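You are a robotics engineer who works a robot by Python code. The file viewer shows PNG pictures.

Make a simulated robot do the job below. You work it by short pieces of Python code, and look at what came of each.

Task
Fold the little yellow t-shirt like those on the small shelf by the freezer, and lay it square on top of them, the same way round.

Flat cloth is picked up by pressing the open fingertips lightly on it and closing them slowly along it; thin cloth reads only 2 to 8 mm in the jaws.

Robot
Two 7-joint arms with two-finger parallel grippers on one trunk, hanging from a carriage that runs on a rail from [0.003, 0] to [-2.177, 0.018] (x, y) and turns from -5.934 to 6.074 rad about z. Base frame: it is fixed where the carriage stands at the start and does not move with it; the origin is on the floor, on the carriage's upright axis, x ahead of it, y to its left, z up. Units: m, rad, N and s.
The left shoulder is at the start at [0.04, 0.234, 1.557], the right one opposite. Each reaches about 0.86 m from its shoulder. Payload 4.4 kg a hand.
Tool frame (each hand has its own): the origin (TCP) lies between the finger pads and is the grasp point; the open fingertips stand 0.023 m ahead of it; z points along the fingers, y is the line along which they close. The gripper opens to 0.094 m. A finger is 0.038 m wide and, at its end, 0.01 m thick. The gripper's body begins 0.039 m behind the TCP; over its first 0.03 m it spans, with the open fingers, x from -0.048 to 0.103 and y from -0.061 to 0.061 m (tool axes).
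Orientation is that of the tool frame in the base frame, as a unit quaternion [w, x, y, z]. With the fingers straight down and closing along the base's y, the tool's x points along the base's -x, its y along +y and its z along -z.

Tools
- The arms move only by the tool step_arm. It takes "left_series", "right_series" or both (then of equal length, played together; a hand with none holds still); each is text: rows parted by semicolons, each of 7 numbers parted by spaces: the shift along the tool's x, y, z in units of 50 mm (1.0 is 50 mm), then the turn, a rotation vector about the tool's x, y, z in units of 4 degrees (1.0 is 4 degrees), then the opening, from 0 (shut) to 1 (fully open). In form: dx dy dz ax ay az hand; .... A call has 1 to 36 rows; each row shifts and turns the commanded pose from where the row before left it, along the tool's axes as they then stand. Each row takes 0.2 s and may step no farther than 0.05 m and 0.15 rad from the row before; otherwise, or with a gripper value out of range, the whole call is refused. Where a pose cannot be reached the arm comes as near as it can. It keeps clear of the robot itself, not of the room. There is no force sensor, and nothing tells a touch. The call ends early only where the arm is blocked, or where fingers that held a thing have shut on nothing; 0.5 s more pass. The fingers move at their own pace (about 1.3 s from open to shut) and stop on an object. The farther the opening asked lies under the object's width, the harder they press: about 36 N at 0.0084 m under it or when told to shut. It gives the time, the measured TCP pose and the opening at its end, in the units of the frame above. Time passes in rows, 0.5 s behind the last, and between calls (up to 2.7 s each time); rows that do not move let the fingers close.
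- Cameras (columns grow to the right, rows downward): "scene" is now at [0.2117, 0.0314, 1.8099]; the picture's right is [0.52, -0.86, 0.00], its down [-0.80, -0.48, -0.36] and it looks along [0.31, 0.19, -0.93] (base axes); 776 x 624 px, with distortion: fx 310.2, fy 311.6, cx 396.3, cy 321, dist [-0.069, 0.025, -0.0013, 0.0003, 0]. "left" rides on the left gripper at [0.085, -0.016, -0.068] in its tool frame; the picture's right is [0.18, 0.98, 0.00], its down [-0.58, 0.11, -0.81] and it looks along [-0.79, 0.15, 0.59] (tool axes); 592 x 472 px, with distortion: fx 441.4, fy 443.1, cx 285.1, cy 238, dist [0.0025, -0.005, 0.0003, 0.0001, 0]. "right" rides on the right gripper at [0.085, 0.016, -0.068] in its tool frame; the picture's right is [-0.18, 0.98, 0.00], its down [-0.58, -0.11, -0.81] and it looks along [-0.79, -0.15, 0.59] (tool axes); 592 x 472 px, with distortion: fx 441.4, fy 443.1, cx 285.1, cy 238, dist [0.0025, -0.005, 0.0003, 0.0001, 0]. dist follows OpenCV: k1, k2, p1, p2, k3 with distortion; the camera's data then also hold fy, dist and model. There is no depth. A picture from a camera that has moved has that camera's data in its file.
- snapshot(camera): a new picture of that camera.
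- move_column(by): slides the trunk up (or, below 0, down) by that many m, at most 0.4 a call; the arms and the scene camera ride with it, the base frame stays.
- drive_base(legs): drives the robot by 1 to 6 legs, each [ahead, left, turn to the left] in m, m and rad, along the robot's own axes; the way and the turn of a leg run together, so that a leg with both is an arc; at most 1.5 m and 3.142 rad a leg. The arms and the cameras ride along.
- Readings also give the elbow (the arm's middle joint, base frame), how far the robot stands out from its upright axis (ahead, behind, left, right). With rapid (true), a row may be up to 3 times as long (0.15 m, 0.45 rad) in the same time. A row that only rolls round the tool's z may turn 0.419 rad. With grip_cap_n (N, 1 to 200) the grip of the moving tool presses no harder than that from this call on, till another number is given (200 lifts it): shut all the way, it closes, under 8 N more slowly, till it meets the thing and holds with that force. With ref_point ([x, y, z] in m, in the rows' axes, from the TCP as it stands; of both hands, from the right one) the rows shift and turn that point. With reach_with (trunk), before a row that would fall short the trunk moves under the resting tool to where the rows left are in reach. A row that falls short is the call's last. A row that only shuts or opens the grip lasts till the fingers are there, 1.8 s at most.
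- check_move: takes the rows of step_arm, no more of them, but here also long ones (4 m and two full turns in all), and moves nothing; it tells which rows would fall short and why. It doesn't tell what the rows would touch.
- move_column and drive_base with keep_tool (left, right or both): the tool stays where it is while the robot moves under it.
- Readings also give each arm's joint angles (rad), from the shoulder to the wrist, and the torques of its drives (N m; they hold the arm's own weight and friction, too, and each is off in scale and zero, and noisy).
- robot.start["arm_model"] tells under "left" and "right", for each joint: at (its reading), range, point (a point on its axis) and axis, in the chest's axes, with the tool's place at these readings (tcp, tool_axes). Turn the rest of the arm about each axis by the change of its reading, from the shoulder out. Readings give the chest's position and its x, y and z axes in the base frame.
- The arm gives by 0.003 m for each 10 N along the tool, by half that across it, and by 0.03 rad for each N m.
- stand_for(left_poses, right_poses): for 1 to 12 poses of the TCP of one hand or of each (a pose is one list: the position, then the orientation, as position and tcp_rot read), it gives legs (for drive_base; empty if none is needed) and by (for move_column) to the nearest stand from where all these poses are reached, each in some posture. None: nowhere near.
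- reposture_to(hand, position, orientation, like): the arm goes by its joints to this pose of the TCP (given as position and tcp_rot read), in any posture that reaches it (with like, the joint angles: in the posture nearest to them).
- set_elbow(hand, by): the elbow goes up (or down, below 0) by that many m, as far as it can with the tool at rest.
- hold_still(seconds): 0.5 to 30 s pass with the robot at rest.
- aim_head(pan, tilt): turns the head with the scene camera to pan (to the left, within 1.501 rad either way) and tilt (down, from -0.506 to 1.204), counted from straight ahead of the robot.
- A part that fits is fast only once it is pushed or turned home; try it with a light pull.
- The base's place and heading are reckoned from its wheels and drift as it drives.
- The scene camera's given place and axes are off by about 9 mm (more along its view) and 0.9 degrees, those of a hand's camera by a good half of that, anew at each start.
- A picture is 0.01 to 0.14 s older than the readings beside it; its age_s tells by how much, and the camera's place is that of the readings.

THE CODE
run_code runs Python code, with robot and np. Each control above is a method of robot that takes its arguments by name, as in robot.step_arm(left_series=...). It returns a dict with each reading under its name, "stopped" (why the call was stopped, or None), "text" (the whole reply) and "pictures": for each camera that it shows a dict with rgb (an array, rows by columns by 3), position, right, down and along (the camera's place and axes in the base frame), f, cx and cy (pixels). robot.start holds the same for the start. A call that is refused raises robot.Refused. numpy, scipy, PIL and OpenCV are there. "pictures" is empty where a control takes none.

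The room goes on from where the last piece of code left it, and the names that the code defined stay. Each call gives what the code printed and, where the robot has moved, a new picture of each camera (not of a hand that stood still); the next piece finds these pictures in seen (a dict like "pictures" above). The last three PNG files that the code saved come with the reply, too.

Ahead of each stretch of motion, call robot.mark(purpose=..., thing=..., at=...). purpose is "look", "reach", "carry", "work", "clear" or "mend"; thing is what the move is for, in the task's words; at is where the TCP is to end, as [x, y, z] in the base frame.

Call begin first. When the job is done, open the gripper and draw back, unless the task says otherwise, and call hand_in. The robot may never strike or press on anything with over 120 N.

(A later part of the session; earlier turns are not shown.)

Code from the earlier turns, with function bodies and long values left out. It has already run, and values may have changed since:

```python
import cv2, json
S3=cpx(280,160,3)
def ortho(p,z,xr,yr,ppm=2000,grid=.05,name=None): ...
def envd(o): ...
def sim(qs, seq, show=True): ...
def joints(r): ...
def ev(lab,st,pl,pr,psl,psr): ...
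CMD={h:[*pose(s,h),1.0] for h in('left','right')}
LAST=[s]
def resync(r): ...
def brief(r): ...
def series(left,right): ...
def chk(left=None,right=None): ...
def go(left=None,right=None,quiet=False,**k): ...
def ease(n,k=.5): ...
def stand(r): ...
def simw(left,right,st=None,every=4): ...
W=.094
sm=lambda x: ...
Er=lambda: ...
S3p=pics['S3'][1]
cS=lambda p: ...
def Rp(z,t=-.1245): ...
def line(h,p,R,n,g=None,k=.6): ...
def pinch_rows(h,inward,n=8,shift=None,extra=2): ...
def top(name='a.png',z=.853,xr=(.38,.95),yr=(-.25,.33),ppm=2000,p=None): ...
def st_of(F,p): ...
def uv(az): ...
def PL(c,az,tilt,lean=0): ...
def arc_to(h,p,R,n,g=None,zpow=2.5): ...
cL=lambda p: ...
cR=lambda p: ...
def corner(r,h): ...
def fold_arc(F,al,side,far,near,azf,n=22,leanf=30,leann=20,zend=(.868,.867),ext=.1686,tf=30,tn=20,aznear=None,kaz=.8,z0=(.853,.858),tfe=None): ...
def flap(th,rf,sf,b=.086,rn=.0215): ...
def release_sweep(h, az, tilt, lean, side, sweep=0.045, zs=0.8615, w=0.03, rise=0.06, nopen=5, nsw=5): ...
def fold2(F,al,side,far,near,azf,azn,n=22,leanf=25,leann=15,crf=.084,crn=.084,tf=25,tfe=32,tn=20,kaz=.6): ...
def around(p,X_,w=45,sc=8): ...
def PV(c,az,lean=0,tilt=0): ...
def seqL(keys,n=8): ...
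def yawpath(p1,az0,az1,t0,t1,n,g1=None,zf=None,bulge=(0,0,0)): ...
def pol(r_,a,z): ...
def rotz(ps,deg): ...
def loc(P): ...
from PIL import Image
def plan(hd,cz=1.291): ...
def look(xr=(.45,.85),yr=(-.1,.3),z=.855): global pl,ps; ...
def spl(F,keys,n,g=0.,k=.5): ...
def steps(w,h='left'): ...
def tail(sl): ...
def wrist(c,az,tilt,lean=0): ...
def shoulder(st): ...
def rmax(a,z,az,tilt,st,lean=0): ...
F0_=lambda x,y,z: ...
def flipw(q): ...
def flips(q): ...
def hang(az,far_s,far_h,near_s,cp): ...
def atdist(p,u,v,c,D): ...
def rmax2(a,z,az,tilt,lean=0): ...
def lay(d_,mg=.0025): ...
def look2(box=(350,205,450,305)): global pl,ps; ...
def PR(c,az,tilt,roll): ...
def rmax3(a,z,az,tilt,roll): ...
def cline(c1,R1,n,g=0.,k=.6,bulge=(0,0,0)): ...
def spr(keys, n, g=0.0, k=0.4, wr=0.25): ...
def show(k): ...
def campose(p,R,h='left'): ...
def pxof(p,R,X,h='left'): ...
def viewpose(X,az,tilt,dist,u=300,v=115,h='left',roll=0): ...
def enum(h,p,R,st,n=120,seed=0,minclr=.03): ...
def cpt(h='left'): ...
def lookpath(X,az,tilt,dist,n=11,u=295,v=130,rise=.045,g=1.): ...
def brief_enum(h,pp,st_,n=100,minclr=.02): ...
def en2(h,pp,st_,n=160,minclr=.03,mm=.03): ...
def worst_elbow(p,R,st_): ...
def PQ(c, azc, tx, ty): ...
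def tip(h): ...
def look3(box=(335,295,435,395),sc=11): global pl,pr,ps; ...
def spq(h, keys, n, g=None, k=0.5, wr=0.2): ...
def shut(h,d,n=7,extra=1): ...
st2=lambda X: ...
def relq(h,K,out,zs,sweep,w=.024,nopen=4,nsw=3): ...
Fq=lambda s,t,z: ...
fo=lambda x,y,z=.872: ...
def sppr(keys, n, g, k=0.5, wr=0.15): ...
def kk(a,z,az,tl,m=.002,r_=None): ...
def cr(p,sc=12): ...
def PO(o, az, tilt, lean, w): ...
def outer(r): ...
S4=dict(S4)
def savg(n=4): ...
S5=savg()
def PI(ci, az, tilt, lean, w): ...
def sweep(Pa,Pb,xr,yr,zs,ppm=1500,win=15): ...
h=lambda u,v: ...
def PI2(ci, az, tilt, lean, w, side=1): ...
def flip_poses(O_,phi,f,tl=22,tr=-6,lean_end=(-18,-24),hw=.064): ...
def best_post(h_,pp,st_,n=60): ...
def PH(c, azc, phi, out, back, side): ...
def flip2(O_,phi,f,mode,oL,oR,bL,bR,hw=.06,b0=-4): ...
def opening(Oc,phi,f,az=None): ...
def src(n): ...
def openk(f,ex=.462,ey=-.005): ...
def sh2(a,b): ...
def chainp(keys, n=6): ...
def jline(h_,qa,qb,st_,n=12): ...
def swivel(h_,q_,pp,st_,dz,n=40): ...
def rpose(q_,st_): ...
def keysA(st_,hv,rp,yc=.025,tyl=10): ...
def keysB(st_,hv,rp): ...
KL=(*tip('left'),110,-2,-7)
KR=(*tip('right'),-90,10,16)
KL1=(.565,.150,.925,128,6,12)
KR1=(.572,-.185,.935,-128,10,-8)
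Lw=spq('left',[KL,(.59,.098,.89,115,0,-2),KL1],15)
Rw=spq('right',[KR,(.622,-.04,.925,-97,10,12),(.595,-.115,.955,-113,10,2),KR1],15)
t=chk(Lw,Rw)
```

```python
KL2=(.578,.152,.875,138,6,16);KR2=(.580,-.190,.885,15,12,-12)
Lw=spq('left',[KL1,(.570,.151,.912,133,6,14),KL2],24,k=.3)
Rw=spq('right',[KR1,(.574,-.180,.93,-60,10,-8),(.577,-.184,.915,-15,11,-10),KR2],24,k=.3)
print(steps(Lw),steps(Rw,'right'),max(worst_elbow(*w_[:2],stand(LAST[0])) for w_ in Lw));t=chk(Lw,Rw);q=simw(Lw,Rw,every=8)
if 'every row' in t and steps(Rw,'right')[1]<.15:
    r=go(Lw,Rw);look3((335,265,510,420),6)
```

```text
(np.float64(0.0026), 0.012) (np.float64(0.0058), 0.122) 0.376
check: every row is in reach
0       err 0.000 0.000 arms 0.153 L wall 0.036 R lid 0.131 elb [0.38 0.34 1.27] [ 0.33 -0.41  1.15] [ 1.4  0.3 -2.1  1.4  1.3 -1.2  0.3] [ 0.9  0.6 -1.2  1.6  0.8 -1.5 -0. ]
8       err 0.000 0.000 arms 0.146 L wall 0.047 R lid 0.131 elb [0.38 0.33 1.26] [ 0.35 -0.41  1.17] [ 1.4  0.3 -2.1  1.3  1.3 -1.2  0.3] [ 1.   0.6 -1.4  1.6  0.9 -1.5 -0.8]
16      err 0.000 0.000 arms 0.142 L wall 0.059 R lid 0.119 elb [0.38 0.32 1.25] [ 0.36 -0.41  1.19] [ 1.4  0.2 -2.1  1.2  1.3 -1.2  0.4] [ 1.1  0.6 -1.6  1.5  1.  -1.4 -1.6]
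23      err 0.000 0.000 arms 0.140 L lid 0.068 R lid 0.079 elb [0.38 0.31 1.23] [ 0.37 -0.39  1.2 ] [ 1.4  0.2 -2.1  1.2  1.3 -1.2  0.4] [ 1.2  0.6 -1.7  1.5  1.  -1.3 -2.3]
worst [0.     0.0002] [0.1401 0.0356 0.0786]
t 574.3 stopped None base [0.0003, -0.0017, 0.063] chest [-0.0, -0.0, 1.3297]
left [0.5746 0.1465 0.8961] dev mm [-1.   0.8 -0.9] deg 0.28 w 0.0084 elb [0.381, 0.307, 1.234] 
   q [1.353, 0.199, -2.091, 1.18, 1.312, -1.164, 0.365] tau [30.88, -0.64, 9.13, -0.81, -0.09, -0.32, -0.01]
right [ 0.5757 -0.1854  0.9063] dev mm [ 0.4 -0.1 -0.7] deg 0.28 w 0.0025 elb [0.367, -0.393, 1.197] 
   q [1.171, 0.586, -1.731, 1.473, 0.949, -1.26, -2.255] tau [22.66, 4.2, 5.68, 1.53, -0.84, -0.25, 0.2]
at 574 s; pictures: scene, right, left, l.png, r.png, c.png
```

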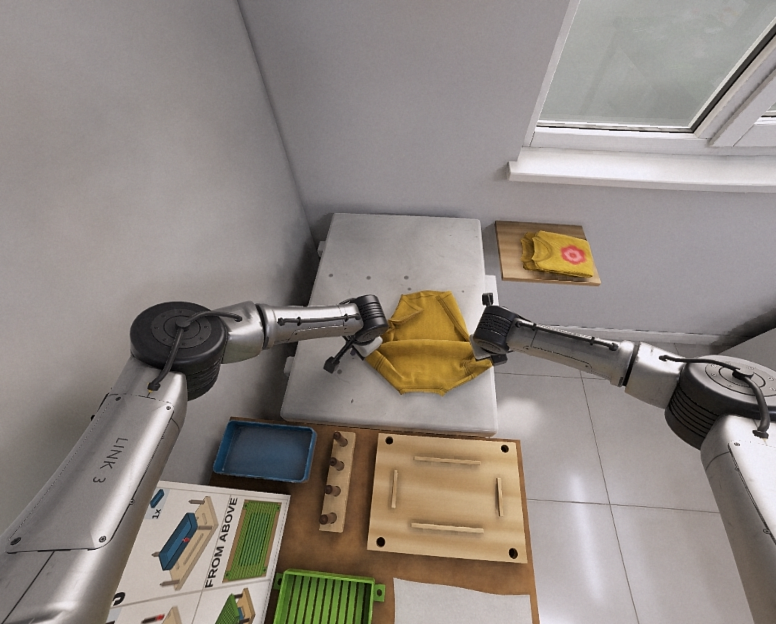

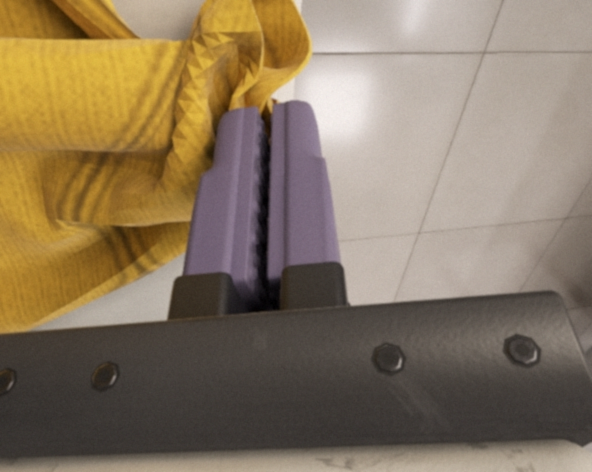

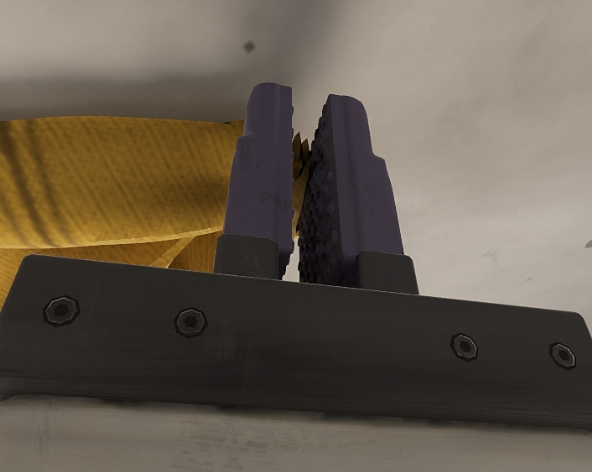

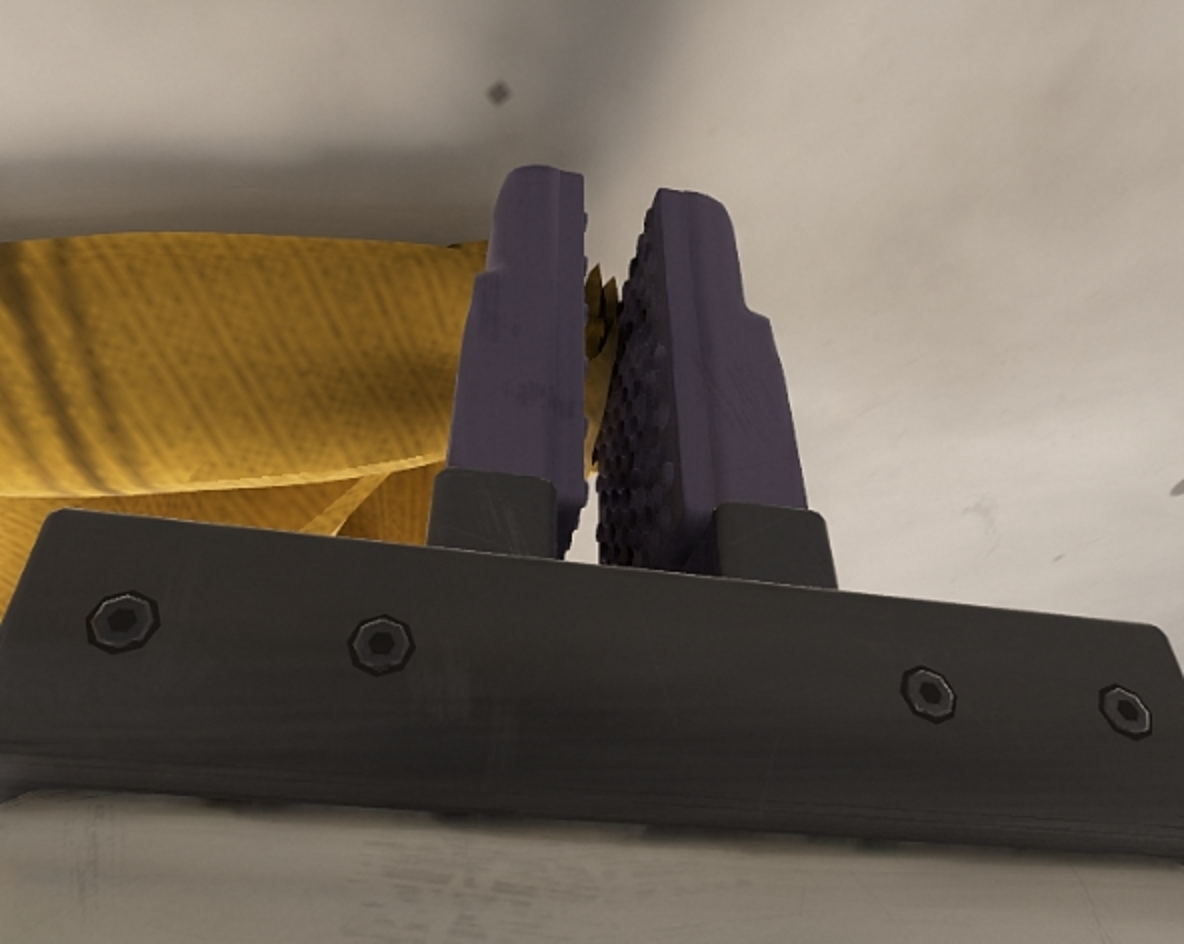

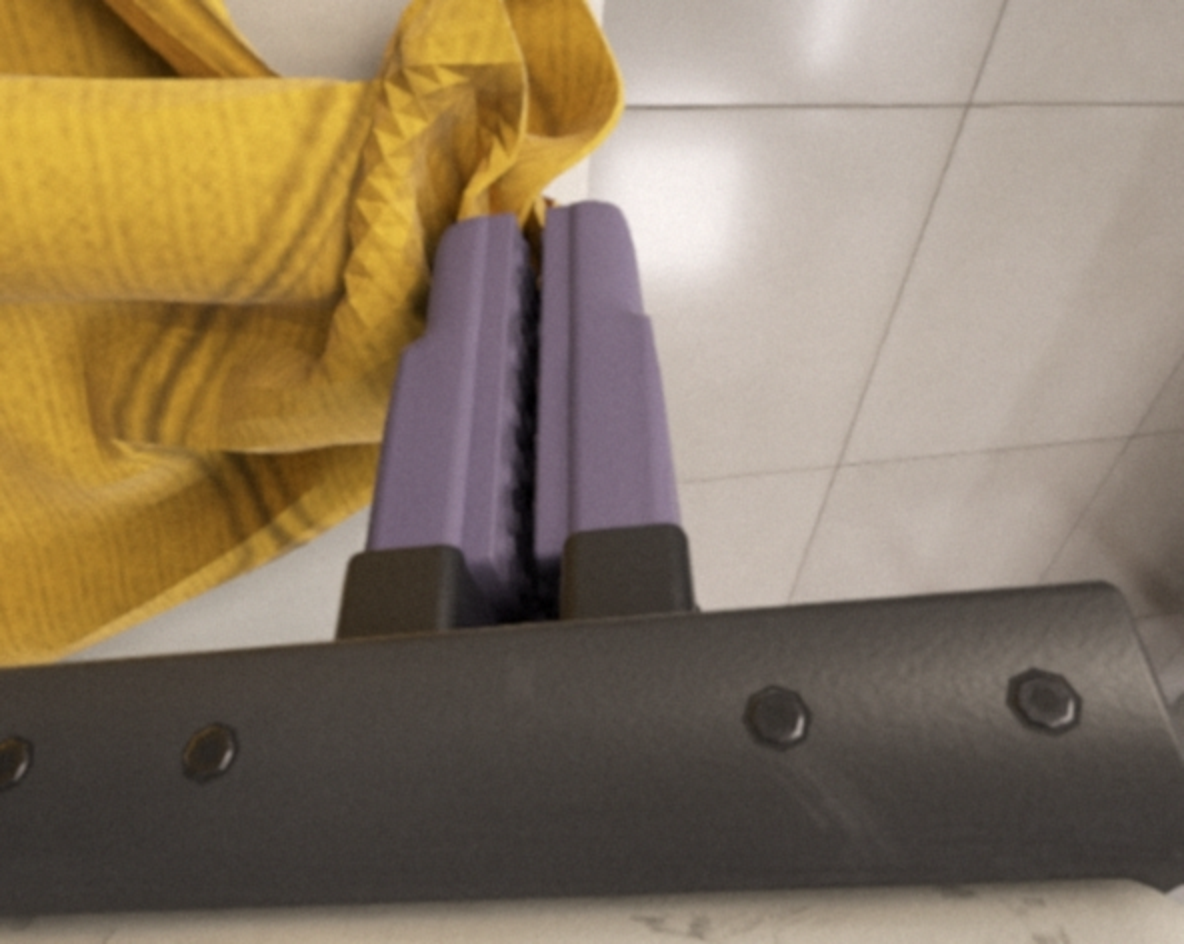

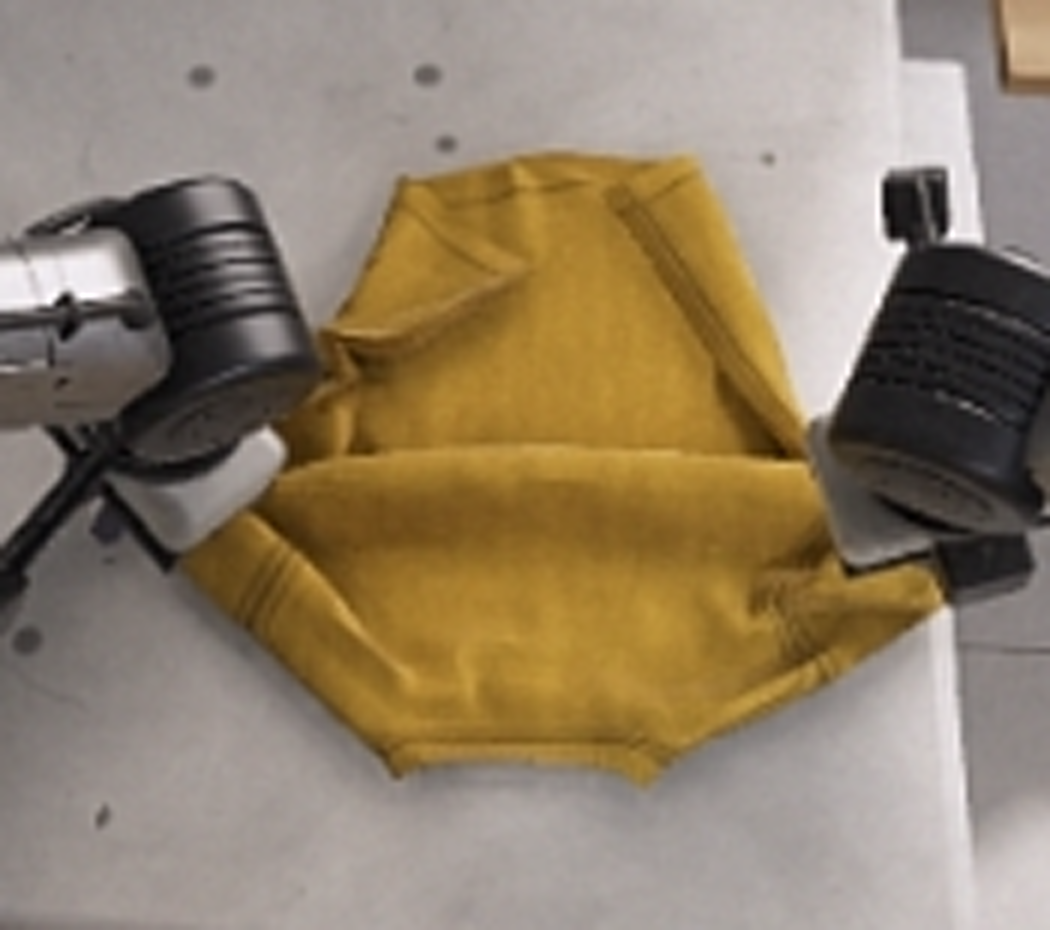

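```python
KL3=(.535,.160,.8605,142,4,16);KR3=(.528,-.225,.866,25,10,-14)
Lw=spq('left',[KL2,(.566,.157,.864,140,5,16),KL3],11,k=.4)
Rw=spq('right',[KR2,(.566,-.220,.872,21,11,-14),KR3],11,k=.4)
print(steps(Lw),steps(Rw,'right'),max(worst_elbow(*w_[:2],stand(LAST[0])) for w_ in Lw));t=chk(Lw,Rw);q=simw(Lw,Rw,every=5)
if 'every row' in t:
    r=go(Lw,Rw);look3((335,265,510,420),6)
```

```text
(np.float64(0.005), 0.01) (np.float64(0.0076), 0.024) 0.369
check: every row is in reach
0       err 0.000 0.000 arms 0.145 L lid 0.065 R lid 0.076 elb [0.38 0.31 1.23] [ 0.37 -0.4   1.2 ] [ 1.4  0.2 -2.1  1.2  1.3 -1.2  0.4] [ 1.2  0.6 -1.7  1.5  1.  -1.3 -2.3]
5       err 0.000 0.000 arms 0.172 L lid 0.056 R lid 0.063 elb [0.38 0.32 1.23] [ 0.36 -0.41  1.2 ] [ 1.3  0.2 -2.1  1.2  1.3 -1.2  0.5] [ 1.2  0.6 -1.8  1.5  0.9 -1.3 -2.4]
10      err 0.000 0.000 arms 0.181 L wall 0.047 R lid 0.058 elb [0.38 0.33 1.23] [ 0.35 -0.43  1.2 ] [ 1.3  0.3 -2.1  1.3  1.3 -1.2  0.5] [ 1.2  0.7 -1.8  1.6  0.9 -1.3 -2.3]
worst [0.     0.0001] [0.1452 0.0467 0.0581]
t 576.9 stopped None base [0.0002, -0.0017, 0.063] chest [0.0001, -0.0001, 1.3298]
left [0.533  0.154  0.8833] dev mm [-0.4  0.3  0.7] deg 0.29 w 0.0084 elb [0.374, 0.331, 1.23] 
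   q [1.339, 0.264, -2.098, 1.335, 1.258, -1.176, 0.538] tau [27.69, 0.16, 7.89, -0.01, 0.02, -0.43, -0.04]
right [ 0.5245 -0.2198  0.8869] dev mm [ 0.5 -0.3 -1.1] deg 0.11 w 0.0025 elb [0.349, -0.426, 1.2] 
   q [1.161, 0.686, -1.817, 1.618, 0.918, -1.26, -2.342] tau [20.31, 4.44, 5.54, 1.0, -0.69, -0.44, 0.15]
at 577 s; pictures: scene, right, left, l.png, r.png, c.png
```

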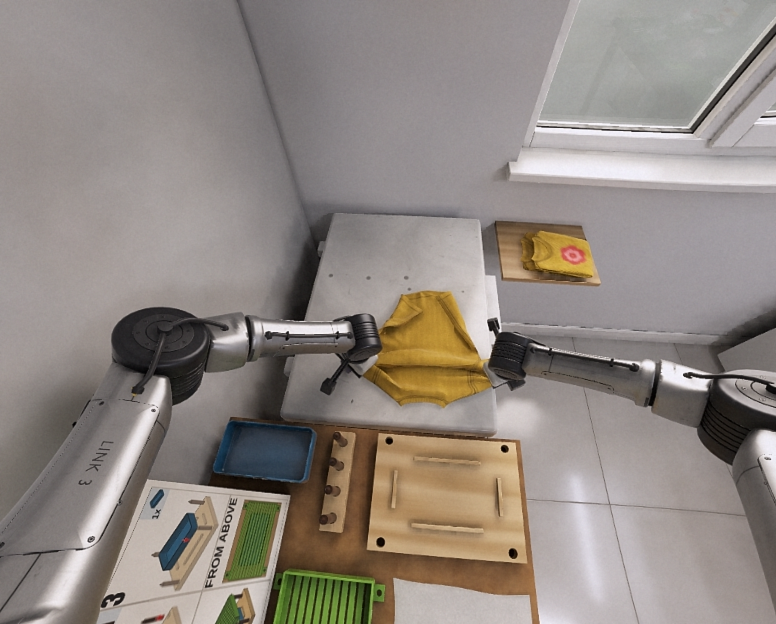

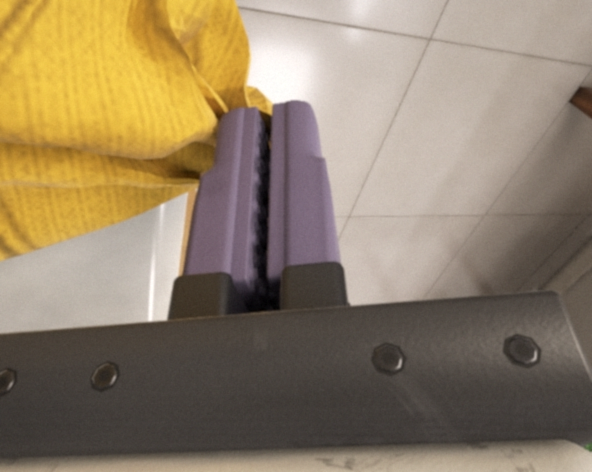

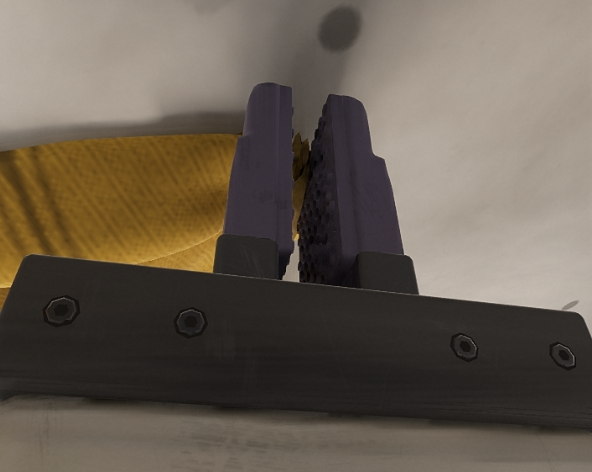

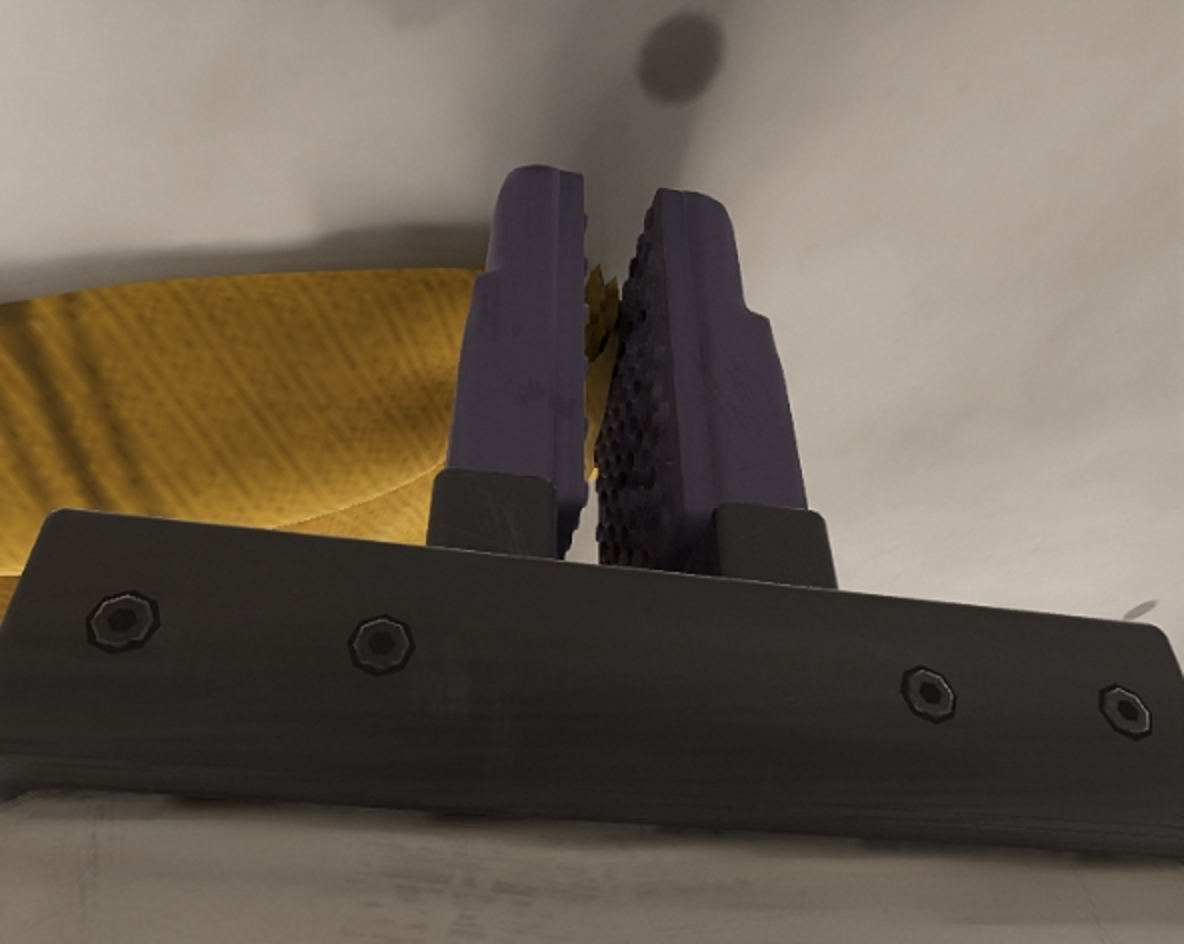

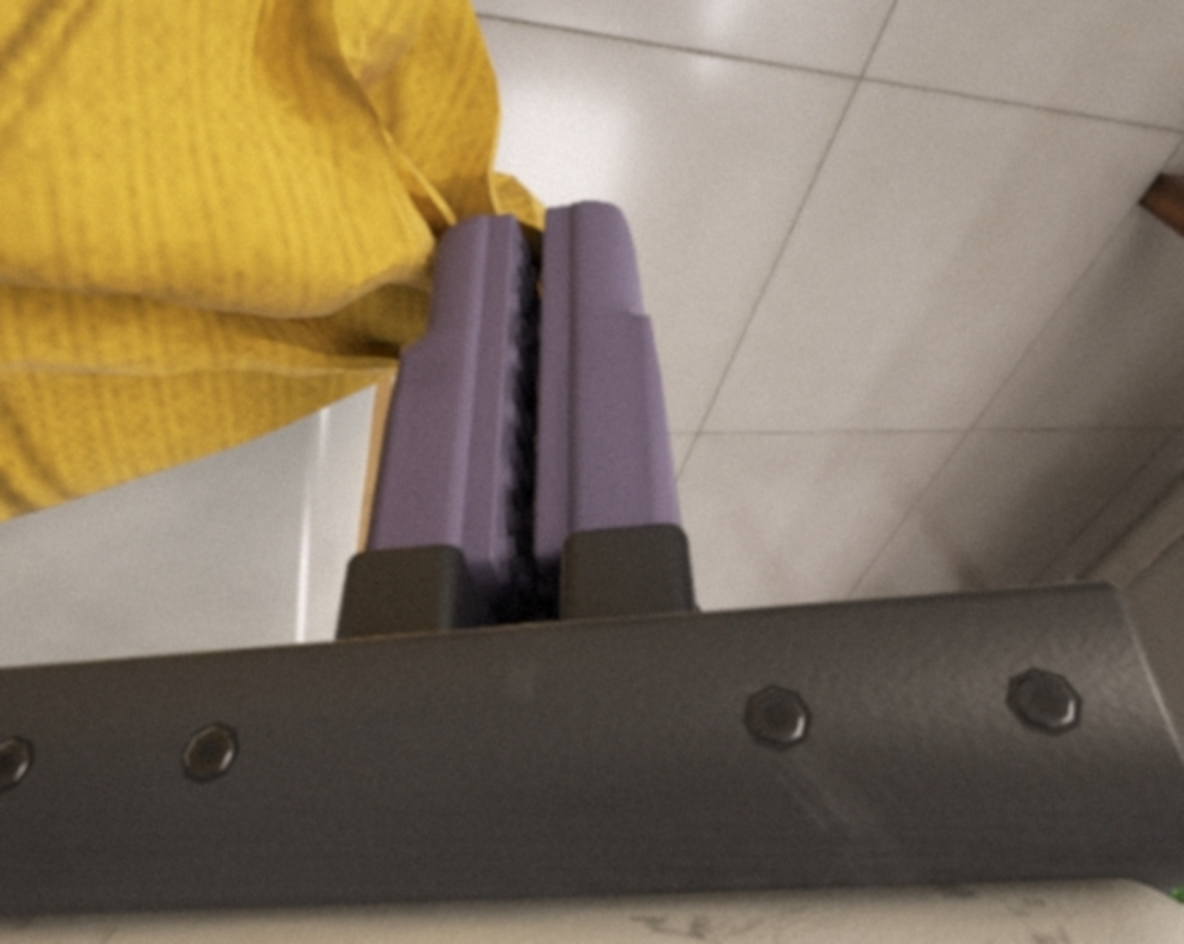

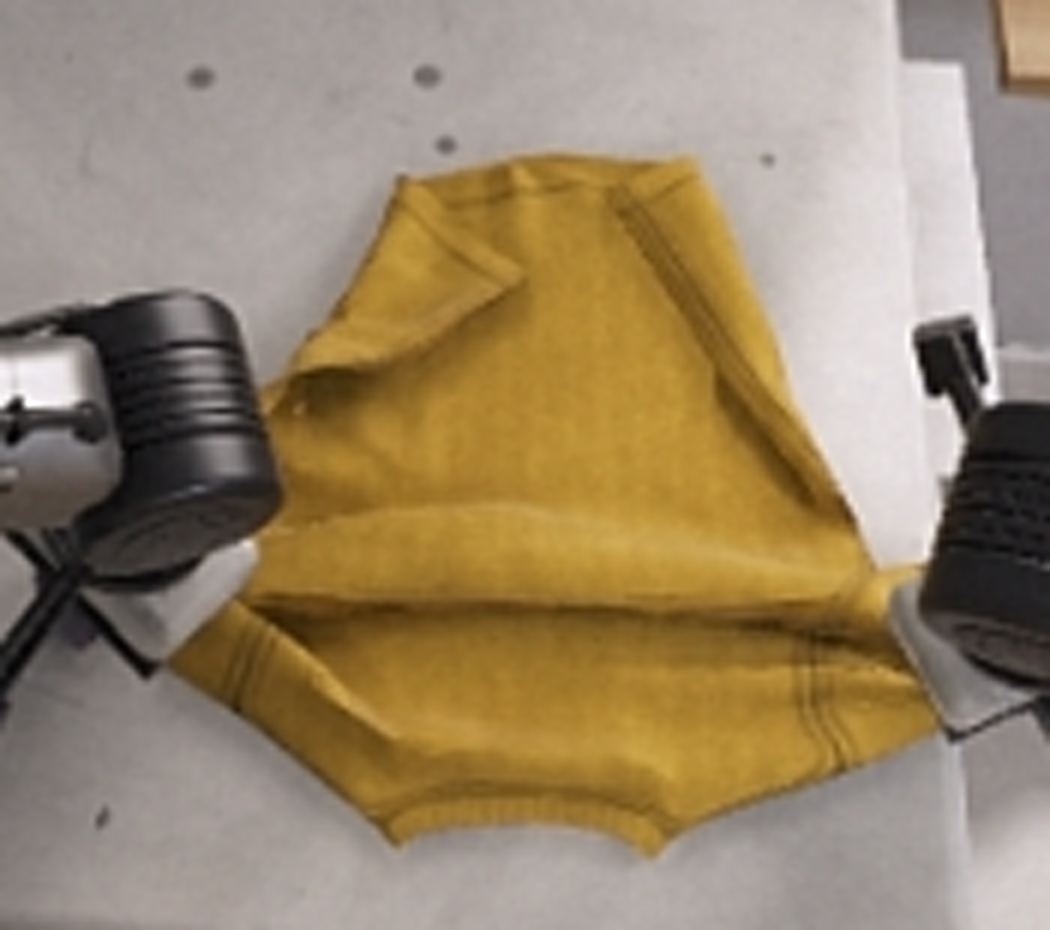

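```python
S=savg(5);ortho(S,.854,(.40,.86),(-.27,.25),2200,grid=.02,name='o.png')
for nm in('S3p','S5','S4','S6','S3'):
    print(nm,nm in globals())
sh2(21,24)
```

```text
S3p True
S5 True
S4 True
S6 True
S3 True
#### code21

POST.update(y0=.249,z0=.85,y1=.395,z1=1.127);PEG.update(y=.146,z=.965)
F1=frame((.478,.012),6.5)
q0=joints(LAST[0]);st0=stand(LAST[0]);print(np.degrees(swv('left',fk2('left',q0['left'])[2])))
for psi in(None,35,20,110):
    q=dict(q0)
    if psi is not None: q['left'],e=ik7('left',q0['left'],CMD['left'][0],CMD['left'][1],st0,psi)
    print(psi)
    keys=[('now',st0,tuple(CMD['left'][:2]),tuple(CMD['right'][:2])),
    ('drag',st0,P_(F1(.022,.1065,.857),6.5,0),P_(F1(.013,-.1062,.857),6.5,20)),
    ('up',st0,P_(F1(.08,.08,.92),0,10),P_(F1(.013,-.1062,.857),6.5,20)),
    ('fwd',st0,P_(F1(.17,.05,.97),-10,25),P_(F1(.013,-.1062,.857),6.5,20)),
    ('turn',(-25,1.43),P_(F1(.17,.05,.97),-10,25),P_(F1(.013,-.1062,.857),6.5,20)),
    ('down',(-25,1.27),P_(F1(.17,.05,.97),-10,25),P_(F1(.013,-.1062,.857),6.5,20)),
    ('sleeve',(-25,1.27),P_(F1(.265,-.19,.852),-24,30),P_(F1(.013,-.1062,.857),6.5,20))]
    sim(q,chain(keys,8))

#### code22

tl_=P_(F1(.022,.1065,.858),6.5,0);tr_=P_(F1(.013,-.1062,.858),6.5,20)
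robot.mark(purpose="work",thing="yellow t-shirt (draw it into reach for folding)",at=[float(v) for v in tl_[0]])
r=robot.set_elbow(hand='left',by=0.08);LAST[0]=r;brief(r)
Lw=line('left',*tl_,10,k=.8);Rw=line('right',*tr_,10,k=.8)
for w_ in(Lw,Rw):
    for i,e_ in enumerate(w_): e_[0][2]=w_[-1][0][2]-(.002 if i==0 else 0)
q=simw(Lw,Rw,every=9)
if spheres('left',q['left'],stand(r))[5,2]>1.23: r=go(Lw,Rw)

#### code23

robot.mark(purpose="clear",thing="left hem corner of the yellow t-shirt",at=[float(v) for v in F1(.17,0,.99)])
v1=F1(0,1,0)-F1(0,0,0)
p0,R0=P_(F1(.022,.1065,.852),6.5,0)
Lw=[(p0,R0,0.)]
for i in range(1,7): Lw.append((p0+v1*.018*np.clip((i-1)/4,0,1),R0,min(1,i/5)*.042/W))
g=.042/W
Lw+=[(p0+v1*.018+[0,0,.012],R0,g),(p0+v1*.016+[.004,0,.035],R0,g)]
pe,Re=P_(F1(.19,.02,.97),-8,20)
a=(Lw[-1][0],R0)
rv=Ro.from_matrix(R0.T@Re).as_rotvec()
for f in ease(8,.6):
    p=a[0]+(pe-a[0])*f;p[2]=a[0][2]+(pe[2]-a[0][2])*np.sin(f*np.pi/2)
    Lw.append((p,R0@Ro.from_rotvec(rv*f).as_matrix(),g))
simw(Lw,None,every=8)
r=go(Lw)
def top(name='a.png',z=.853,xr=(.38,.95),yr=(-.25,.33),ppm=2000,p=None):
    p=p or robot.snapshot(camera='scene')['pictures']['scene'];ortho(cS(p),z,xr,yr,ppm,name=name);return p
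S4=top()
at 577 s; pictures: o.png
```

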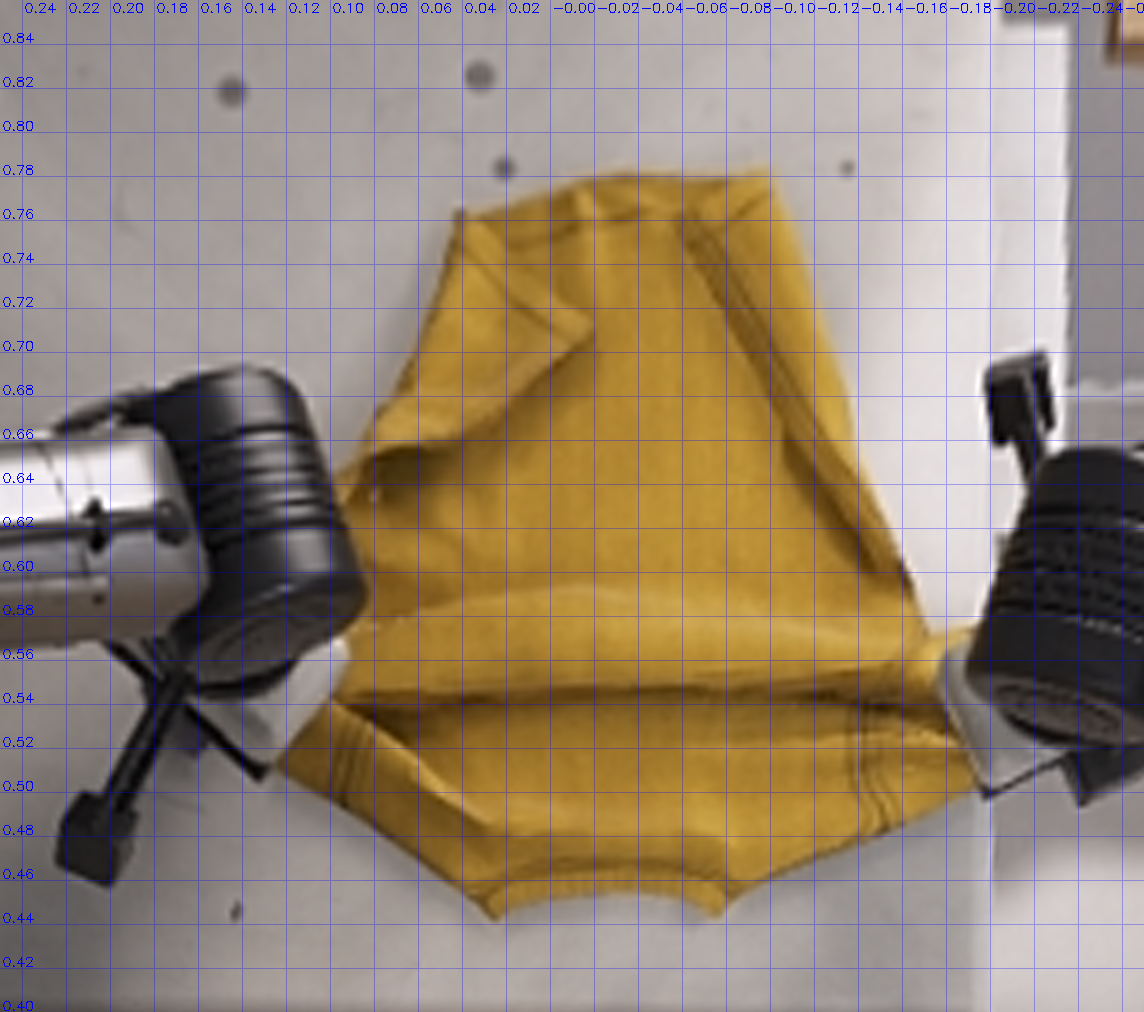

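```python
ortho(cS(S4),.853,(.42,.94),(-.27,.30),2000,grid=.02,name='o.png')
ortho(cS(S3),.853,(.42,1.0),(-.27,.33),1800,grid=.02,name='p.png')
```

```text
Traceback (most recent call last):
  File "code289", line 2, in <module>
    ortho(cS(S3),.853,(.42,1.0),(-.27,.33),1800,grid=.02,name='p.png')
          ~~^^^^
  File "code18", line 2, in <lambda>
    cS=lambda p:corr(p,E['scene'])
                ~~~~^^^^^^^^^^^^^^
  File "code4", line 4, in corr
    q=dict(p);R=Rc(p);R2=R@Ro.from_rotvec(e[3:]).as_matrix()
TypeError: 'function' object is not iterable
at 577 s; pictures: o.png
```

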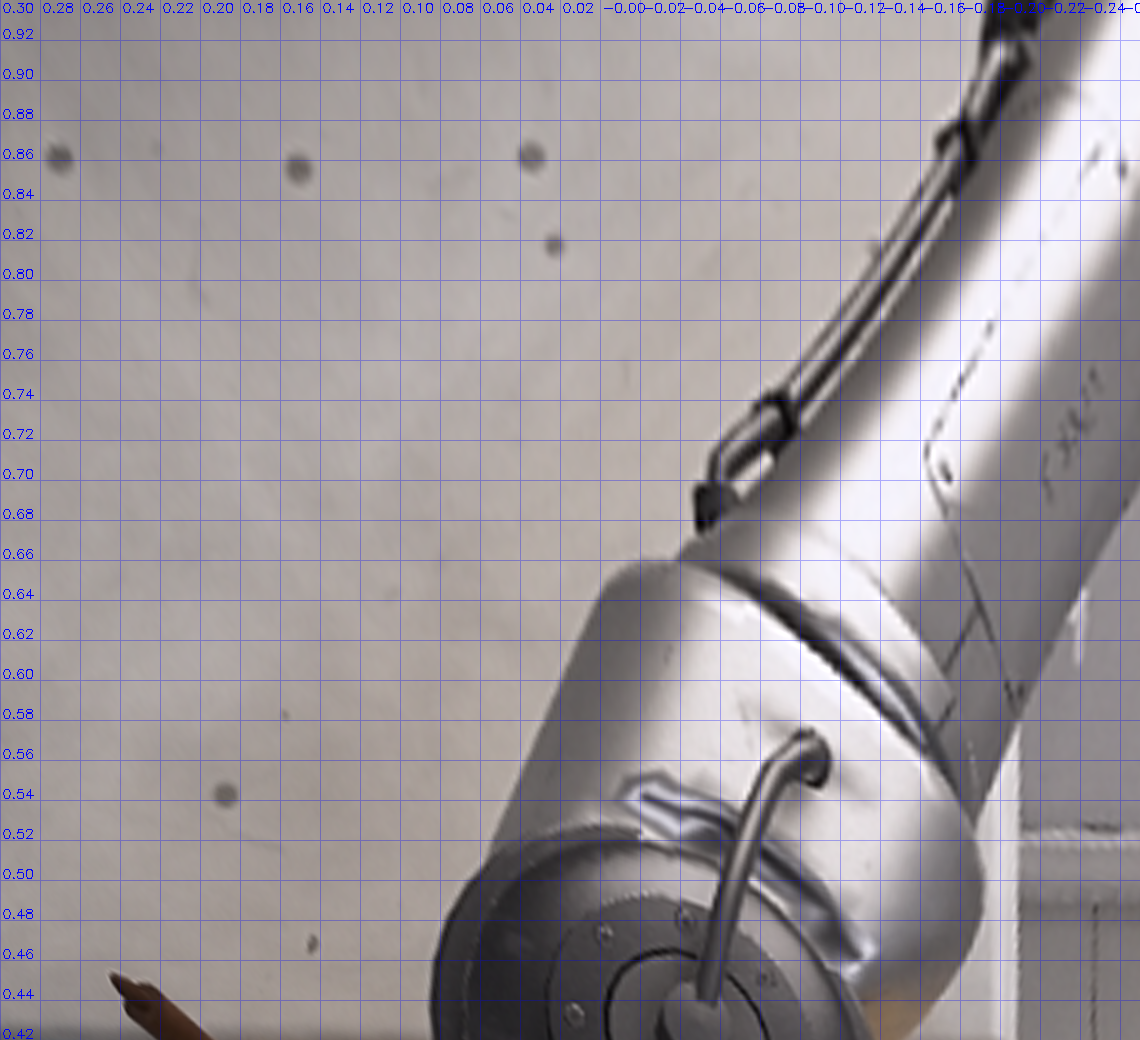

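```python
ims=[]
for nm,p in(('start',robot.start['pictures']['scene']),('S3p',S3p),('S5',S5)):
    try: ims.append(cv2.resize(ortho(cS(p),.853,(.40,1.10),(-.27,.33),1500,grid=.05),(600,700)))
    except Exception as e: print(nm,e)
Image.fromarray(np.hstack(ims)).save('o.png')
```

```text
at 577 s; pictures: o.png
```

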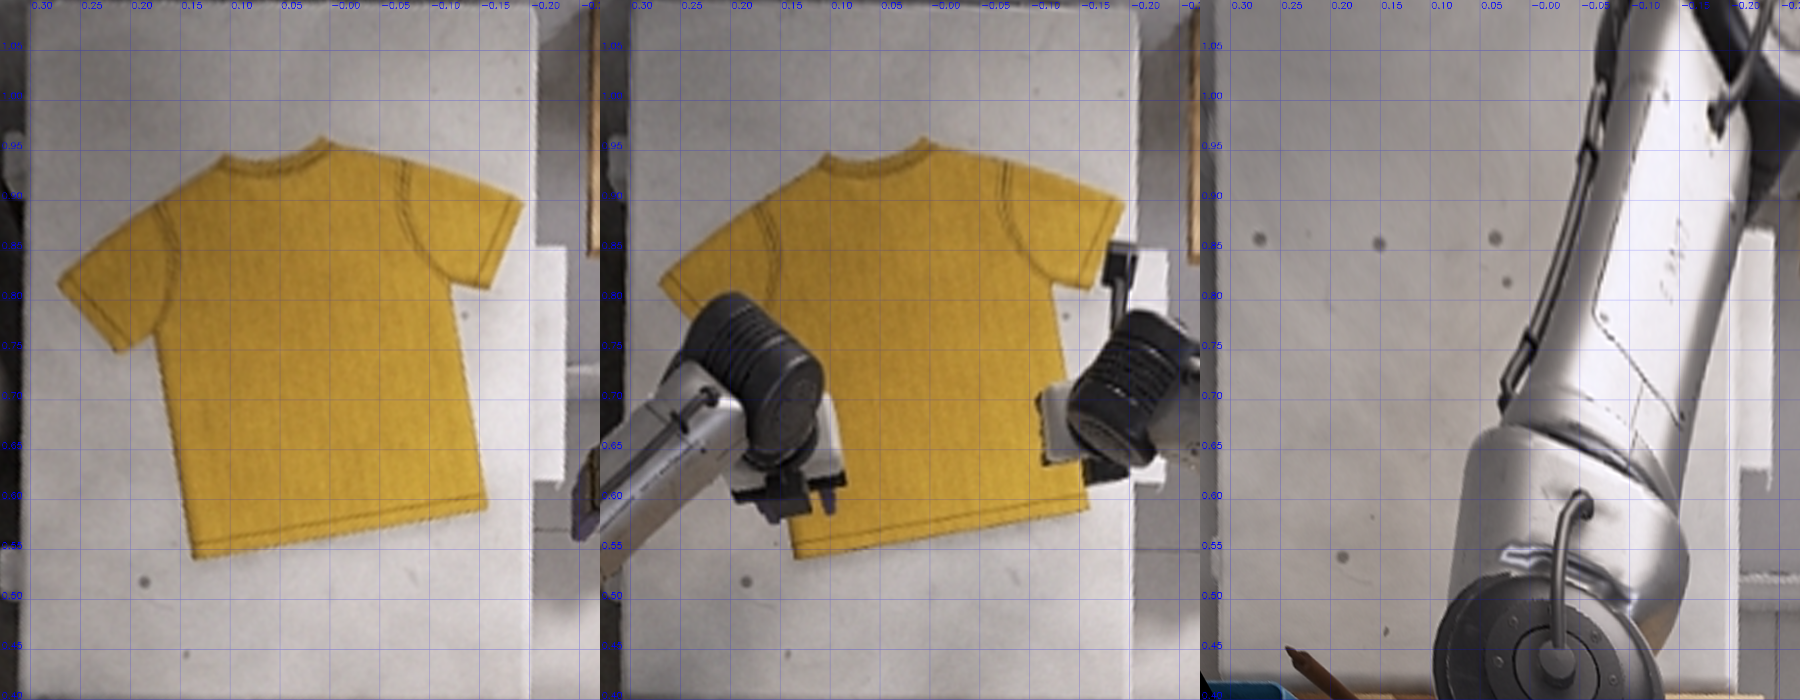

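```python
a,Ke=relq('left',KL3,uv(52),.862,.014,w=.032,nopen=4,nsw=2)
sv={h_:list(CMD[h_]) for h_ in CMD};CMD['left']=list(a[-1])
KL4=(.545,.205,.935,146,8,24)
a2=spq('left',[Ke,(Ke[0]+.002,Ke[1]+.008,.89,143,5,19),KL4],7,g=.05/W);CMD.update(sv)
Lw=a+a2
print(steps(Lw),max(worst_elbow(*w_[:2],stand(LAST[0])) for w_ in Lw));t=chk(Lw);q=simw(Lw,None,every=4)
for dz in(.04,.08):
    qn=swivel('left',joints(LAST[0])['left'],tuple(CMD['left'][:2]),stand(LAST[0]),dz);qq=joints(LAST[0]);qq['left']=qn
    q,o=sim(qq,[('e' if i==len(Lw)-1 else '',stand(LAST[0]),w_[:2],None) for i,w_ in enumerate(Lw)]);print(dz,qn.round(2),o[:,3].min())
```

```text
(np.float64(0.0136), 0.032) 0.405
check: every row is in reach
0       err 0.000 0.000 arms 0.182 L wall 0.045 R lid 0.057 elb [0.38 0.33 1.23] [ 0.35 -0.43  1.2 ] [ 1.3  0.3 -2.1  1.3  1.3 -1.2  0.5] [ 1.2  0.7 -1.8  1.6  0.9 -1.3 -2.3]
4       err 0.000 0.000 arms 0.201 L wall 0.038 R lid 0.057 elb [0.37 0.34 1.23] [ 0.35 -0.43  1.2 ] [ 1.3  0.3 -2.1  1.3  1.3 -1.2  0.5] [ 1.2  0.7 -1.8  1.6  0.9 -1.3 -2.3]
8       err 0.000 0.000 arms 0.207 L wall 0.030 R lid 0.057 elb [0.38 0.35 1.25] [ 0.35 -0.43  1.2 ] [ 1.4  0.3 -2.1  1.3  1.3 -1.2  0.5] [ 1.2  0.7 -1.8  1.6  0.9 -1.3 -2.3]
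12      err 0.000 0.000 arms 0.211 L wall 0.014 R lid 0.057 elb [0.38 0.36 1.28] [ 0.35 -0.43  1.2 ] [ 1.5  0.3 -2.1  1.5  1.2 -1.3  0.7] [ 1.2  0.7 -1.8  1.6  0.9 -1.3 -2.3]
worst [0.0002 0.    ] [0.1823 0.0144 0.0573]
e       err 0.000 0.000 arms 0.212 L wall 0.055 R lid 0.057 elb [0.39 0.32 1.34] [ 0.35 -0.43  1.2 ] [ 1.6  0.2 -2.4  1.5  1.4 -1.1  0.7] [ 1.2  0.7 -1.8  1.6  0.9 -1.3 -2.3]
0.04 [ 1.47  0.16 -2.37  1.33  1.46 -0.99  0.58] 0.054379597506322847
e       err 0.000 0.000 arms 0.212 L wall 0.080 R lid 0.057 elb [0.4  0.29 1.36] [ 0.35 -0.43  1.2 ] [ 1.7  0.1 -2.5  1.5  1.5 -1.   0.7] [ 1.2  0.7 -1.8  1.6  0.9 -1.3 -2.3]
0.08 [ 1.54  0.08 -2.53  1.33  1.6  -0.87  0.59] 0.05437954665140124
at 577 s; pictures: scene
```

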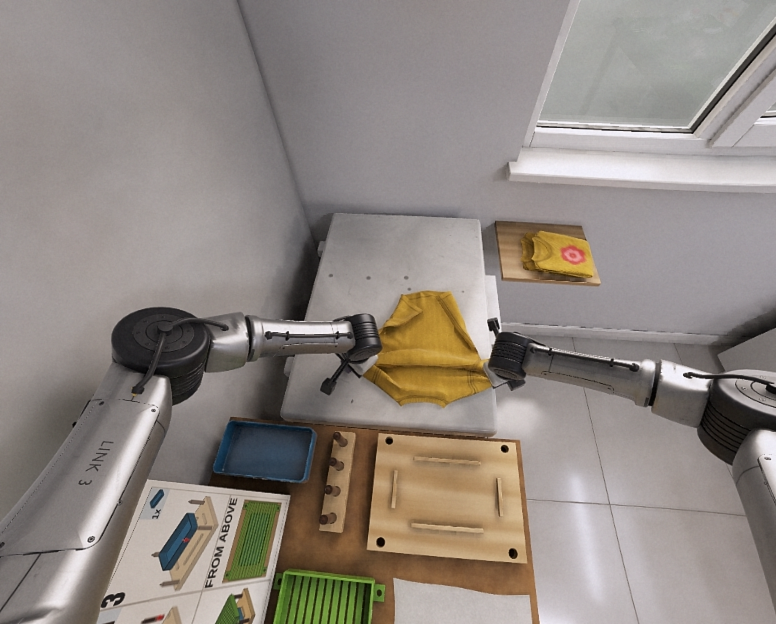

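```python
robot.mark(purpose='mend',thing='left cuff of the yellow t-shirt (let go to take it singly)',at=[float(x) for x in Lw[-1][0]])
r=robot.set_elbow(hand='left',by=.055);LAST[0]=r;brief(r)
t=chk(Lw);q=simw(Lw,None,every=12)
if 'every row' in t and r['left_elbow'][1]<.305:
    r=go(Lw);look3((335,265,510,420),6)
```

```text
t 578.5 stopped None base [0.0003, -0.0017, 0.063] chest [0.0002, 0.0001, 1.3303]
left [0.5329 0.1541 0.8831] dev mm [-0.5  0.4  0.5] deg 0.29 w 0.0084 elb [0.394, 0.286, 1.283] 
   q [1.51, 0.12, -2.445, 1.333, 1.524, -0.929, 0.588] tau [28.1, -0.16, 5.81, -1.85, 0.08, -0.37, -0.05]
right [ 0.525  -0.2193  0.887 ] dev mm [ 1.   0.2 -1. ] deg 0.17 w 0.0025 elb [0.349, -0.426, 1.2] 
   q [1.161, 0.684, -1.817, 1.614, 0.92, -1.258, -2.342] tau [20.16, 4.21, 5.43, 1.72, -0.83, -0.47, 0.21]
check: every row is in reach
0       err 0.000 0.000 arms 0.183 L lid 0.054 R lid 0.057 elb [0.39 0.28 1.28] [ 0.35 -0.43  1.2 ] [ 1.5  0.1 -2.4  1.3  1.5 -0.9  0.6] [ 1.2  0.7 -1.8  1.6  0.9 -1.3 -2.3]
12      err 0.000 0.000 arms 0.212 L wall 0.071 R lid 0.057 elb [0.39 0.3  1.35] [ 0.35 -0.43  1.2 ] [ 1.7  0.2 -2.5  1.5  1.5 -1.   0.7] [ 1.2  0.7 -1.8  1.6  0.9 -1.3 -2.3]
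worst [0.0002 0.    ] [0.1829 0.0544 0.0574]
t 581.9 stopped None base [0.0003, -0.0017, 0.063] chest [0.0, -0.0001, 1.3299]
left [0.541  0.1964 0.9556] dev mm [-0.9  0.7 -0.2] deg 0.27 w 0.051 elb [0.379, 0.357, 1.292] 
   q [1.515, 0.332, -2.171, 1.506, 1.239, -1.295, 0.675] tau [30.01, -0.34, 9.97, -0.97, -0.08, -0.35, -0.11]
right [ 0.5247 -0.2197  0.8869] dev mm [ 0.7 -0.2 -1.1] deg 0.17 w 0.0025 elb [0.349, -0.426, 1.2] 
   q [1.161, 0.684, -1.817, 1.616, 0.92, -1.26, -2.342] tau [20.31, 4.56, 5.24, 1.33, -0.73, -0.28, 0.19]
at 582 s; pictures: scene, left, l.png, r.png, c.png
```

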